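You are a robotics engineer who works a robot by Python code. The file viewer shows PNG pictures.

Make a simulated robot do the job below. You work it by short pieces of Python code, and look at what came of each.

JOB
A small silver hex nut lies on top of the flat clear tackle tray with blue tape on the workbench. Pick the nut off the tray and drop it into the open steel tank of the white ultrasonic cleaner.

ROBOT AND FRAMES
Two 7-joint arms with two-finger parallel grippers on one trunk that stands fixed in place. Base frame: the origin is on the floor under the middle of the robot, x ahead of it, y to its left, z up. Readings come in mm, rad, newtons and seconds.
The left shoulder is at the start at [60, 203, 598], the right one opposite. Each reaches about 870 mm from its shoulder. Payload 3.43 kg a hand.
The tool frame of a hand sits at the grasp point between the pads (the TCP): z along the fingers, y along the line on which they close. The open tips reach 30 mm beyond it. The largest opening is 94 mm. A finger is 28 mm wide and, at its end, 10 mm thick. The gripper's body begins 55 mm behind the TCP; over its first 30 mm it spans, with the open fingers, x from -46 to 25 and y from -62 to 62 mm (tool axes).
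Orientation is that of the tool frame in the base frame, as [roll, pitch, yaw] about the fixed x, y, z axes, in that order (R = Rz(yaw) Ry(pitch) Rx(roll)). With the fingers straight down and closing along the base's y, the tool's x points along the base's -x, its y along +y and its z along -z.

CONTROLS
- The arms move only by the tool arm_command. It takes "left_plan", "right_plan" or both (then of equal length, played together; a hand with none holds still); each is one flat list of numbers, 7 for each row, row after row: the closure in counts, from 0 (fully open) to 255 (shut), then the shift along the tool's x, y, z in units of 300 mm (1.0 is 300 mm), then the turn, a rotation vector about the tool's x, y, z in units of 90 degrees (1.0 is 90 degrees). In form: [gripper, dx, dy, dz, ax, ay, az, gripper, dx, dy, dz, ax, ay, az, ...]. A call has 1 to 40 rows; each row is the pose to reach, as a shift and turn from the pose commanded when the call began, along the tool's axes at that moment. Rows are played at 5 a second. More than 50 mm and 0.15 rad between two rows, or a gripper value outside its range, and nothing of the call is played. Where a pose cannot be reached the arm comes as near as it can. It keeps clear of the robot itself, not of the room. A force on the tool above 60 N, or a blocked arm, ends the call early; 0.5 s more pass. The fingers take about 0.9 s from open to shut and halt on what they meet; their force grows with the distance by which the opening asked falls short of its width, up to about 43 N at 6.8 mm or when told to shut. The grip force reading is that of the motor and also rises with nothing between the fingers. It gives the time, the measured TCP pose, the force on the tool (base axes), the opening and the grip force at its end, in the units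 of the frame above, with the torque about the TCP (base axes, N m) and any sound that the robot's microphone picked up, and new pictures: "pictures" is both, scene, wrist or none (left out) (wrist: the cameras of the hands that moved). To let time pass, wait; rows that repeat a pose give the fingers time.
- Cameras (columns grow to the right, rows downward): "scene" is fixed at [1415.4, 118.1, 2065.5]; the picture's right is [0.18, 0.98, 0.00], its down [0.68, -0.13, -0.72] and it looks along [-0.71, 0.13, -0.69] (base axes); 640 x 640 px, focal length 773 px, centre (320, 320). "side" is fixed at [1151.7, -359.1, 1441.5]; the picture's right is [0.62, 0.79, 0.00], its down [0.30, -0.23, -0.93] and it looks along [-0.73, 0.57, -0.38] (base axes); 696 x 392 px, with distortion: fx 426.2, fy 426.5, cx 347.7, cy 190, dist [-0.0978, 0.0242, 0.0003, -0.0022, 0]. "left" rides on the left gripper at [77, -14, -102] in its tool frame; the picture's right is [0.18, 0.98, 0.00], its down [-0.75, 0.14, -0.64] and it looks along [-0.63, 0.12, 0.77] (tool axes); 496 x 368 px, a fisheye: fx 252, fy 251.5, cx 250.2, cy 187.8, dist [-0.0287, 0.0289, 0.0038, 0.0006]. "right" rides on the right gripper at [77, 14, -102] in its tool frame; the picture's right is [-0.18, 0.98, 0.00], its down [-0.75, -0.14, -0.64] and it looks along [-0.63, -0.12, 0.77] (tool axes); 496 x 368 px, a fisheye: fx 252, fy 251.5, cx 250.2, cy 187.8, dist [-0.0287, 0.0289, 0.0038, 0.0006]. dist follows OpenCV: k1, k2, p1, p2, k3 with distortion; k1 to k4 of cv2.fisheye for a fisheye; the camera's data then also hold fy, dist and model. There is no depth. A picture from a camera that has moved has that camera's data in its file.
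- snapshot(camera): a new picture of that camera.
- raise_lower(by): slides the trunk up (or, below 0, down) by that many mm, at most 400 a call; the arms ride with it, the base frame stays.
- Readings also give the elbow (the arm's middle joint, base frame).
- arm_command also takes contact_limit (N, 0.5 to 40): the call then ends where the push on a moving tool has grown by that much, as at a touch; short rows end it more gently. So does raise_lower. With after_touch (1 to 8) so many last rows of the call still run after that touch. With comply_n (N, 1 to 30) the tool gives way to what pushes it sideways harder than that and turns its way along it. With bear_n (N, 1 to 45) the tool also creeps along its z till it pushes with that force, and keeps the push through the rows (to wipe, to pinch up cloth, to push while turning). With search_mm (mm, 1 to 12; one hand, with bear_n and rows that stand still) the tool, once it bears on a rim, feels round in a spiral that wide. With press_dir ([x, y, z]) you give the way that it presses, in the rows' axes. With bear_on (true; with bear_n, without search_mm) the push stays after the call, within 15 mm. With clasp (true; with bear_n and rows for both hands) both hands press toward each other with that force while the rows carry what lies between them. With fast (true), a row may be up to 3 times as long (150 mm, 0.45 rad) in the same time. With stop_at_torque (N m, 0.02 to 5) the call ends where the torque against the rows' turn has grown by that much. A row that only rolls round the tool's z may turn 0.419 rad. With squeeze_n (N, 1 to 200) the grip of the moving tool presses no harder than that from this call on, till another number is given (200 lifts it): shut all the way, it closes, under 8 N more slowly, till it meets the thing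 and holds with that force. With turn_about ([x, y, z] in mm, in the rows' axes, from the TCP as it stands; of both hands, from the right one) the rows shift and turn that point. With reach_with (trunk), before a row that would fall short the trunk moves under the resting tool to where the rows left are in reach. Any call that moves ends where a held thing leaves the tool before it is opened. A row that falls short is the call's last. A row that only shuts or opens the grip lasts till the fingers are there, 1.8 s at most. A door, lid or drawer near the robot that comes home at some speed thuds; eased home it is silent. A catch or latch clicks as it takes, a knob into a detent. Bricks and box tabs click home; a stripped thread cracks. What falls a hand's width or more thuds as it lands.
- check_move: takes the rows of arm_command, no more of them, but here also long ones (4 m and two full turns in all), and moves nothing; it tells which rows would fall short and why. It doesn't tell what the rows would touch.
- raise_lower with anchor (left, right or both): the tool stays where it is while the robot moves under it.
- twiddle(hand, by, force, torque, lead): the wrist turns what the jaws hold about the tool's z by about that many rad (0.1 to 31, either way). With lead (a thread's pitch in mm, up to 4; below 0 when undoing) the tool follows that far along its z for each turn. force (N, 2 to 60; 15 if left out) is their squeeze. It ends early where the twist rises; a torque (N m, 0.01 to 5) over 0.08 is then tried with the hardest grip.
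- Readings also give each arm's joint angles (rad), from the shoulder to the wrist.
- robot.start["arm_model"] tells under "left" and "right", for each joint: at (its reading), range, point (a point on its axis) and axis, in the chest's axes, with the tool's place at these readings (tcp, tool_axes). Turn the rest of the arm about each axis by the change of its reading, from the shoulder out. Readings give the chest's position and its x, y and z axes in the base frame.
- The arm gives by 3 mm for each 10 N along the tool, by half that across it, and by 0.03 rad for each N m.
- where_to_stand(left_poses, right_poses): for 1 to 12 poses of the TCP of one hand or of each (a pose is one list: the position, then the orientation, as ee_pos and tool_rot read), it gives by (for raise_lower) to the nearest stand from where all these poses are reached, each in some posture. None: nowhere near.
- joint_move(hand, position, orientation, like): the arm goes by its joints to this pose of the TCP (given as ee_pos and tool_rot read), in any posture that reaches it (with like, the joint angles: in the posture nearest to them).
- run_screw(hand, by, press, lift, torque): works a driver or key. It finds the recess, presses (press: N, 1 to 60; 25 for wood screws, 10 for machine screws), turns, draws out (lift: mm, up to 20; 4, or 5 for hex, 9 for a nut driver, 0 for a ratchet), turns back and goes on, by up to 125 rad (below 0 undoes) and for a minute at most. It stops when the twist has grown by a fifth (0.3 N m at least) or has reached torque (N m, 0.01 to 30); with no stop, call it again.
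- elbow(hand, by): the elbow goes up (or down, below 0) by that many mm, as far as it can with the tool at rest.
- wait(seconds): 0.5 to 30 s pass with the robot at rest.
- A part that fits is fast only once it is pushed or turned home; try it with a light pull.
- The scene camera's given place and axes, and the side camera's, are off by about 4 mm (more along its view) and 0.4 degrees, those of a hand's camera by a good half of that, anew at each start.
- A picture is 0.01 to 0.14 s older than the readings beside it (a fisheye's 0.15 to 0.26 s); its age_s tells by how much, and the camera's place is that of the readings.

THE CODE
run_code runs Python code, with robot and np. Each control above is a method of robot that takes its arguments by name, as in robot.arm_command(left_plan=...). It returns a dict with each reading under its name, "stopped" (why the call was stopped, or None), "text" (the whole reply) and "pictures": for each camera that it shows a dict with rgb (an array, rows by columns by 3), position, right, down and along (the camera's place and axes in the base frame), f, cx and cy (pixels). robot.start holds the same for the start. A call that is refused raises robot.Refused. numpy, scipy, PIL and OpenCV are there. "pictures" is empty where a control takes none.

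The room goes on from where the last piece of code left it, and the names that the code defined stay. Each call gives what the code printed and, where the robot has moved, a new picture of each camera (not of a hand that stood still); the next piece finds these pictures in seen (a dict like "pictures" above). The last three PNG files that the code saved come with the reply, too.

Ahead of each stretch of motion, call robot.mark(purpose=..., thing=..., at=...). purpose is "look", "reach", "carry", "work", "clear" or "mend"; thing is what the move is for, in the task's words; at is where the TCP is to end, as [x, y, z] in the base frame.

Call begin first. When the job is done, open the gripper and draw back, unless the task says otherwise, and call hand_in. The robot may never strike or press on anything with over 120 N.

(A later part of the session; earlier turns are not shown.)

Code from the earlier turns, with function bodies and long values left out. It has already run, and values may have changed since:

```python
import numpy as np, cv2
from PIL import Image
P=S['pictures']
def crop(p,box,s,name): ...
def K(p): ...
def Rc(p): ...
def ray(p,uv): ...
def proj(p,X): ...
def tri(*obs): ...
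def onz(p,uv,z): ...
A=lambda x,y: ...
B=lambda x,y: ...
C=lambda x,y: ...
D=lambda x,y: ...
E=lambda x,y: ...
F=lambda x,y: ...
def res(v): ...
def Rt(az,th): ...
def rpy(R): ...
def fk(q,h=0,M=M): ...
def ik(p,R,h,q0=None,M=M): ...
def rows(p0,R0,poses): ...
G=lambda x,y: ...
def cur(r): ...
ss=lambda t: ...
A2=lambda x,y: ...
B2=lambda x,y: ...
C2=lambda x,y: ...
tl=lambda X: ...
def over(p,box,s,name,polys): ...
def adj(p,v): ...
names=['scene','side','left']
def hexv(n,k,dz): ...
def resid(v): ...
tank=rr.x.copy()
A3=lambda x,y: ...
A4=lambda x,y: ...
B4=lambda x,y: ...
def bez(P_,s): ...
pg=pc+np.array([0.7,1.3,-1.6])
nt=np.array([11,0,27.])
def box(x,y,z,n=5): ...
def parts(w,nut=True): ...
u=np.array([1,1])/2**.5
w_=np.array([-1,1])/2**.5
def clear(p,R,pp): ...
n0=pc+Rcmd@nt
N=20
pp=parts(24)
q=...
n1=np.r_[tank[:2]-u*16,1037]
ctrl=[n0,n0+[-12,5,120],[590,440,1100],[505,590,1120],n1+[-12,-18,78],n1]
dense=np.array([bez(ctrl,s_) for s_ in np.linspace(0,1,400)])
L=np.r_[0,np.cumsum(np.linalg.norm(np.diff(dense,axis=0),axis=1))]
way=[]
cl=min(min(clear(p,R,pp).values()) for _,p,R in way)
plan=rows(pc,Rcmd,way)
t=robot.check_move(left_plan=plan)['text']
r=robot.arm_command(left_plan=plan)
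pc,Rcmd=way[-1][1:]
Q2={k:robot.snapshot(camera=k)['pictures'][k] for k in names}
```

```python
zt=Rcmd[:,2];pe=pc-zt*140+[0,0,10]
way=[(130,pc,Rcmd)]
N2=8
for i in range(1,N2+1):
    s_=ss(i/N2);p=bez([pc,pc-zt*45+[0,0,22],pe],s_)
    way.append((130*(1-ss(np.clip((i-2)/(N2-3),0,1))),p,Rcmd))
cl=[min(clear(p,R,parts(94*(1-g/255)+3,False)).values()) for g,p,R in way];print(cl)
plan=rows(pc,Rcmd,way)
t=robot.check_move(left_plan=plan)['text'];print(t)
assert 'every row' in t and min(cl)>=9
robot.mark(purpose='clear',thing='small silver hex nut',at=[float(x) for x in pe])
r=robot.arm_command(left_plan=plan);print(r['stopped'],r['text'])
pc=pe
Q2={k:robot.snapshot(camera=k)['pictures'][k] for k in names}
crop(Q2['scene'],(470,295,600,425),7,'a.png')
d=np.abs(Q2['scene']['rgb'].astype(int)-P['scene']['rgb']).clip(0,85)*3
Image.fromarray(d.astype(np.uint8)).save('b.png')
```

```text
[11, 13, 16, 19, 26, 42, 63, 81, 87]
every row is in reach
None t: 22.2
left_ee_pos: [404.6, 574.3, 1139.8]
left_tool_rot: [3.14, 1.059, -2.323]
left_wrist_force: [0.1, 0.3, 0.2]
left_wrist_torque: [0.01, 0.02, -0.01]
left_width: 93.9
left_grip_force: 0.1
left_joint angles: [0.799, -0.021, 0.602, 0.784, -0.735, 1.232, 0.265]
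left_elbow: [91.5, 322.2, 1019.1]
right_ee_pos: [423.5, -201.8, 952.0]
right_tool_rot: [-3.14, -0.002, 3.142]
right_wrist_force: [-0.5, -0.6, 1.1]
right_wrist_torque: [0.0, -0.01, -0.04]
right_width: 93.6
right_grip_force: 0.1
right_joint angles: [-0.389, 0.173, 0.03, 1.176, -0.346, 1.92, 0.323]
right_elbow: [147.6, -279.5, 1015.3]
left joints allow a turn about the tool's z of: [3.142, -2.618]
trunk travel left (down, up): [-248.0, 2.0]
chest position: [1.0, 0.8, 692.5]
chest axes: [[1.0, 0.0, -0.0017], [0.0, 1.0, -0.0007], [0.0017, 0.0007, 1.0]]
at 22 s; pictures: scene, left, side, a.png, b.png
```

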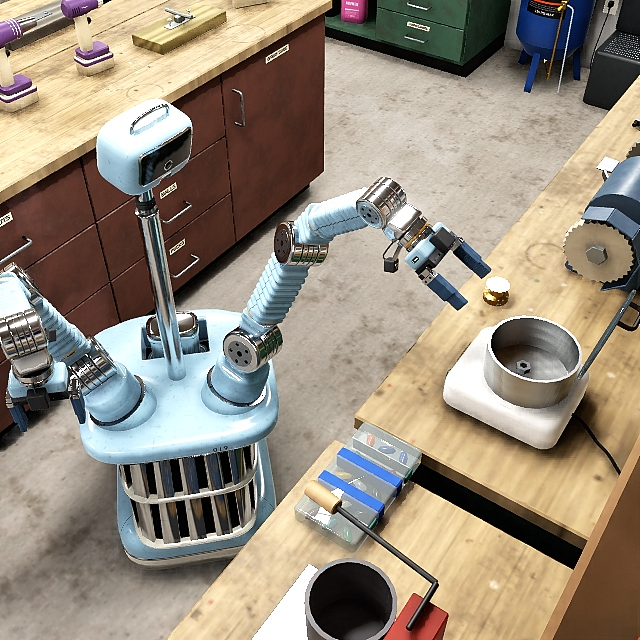

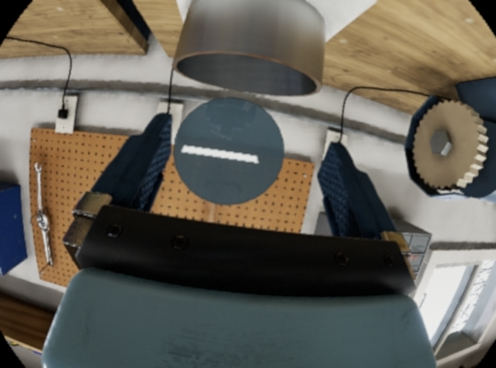

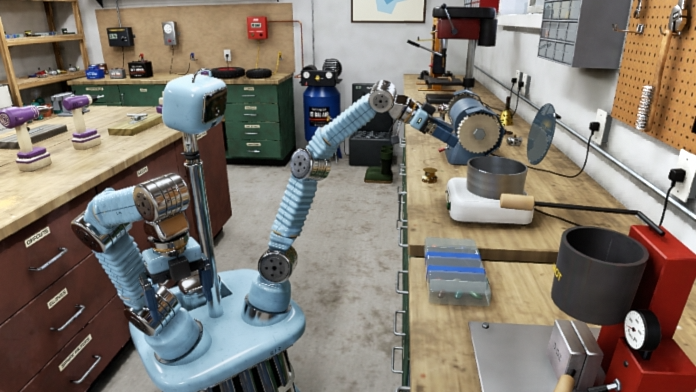

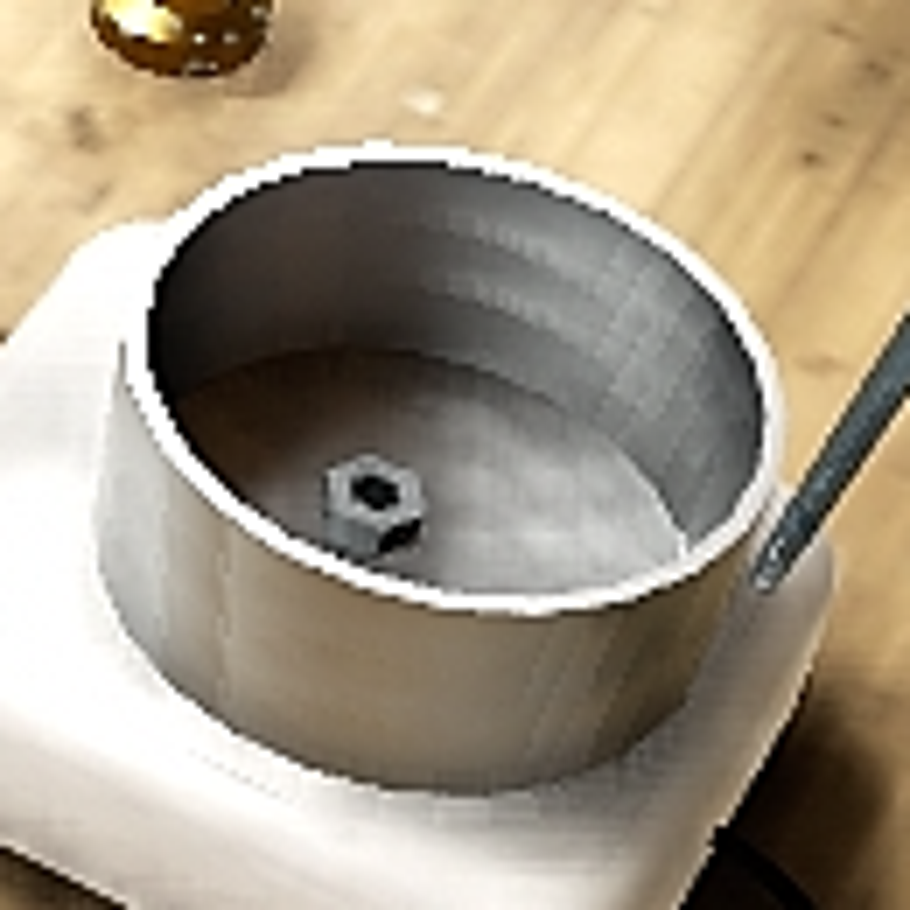

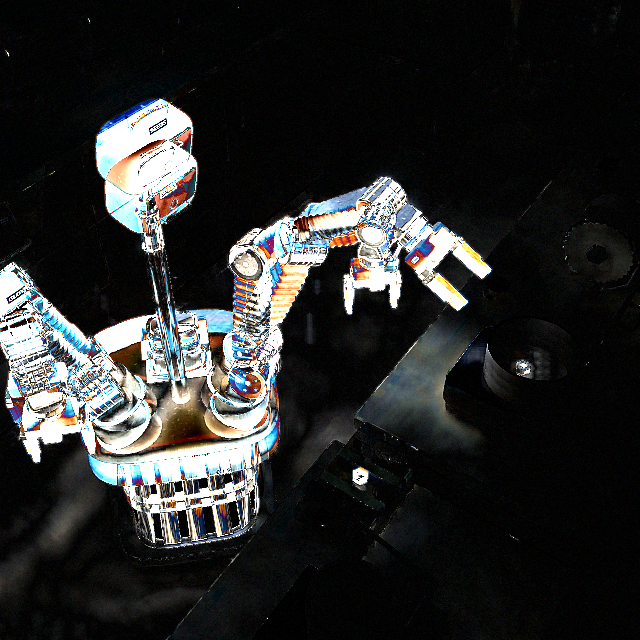

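Request:
hand_in()

```text
Handed in.
```

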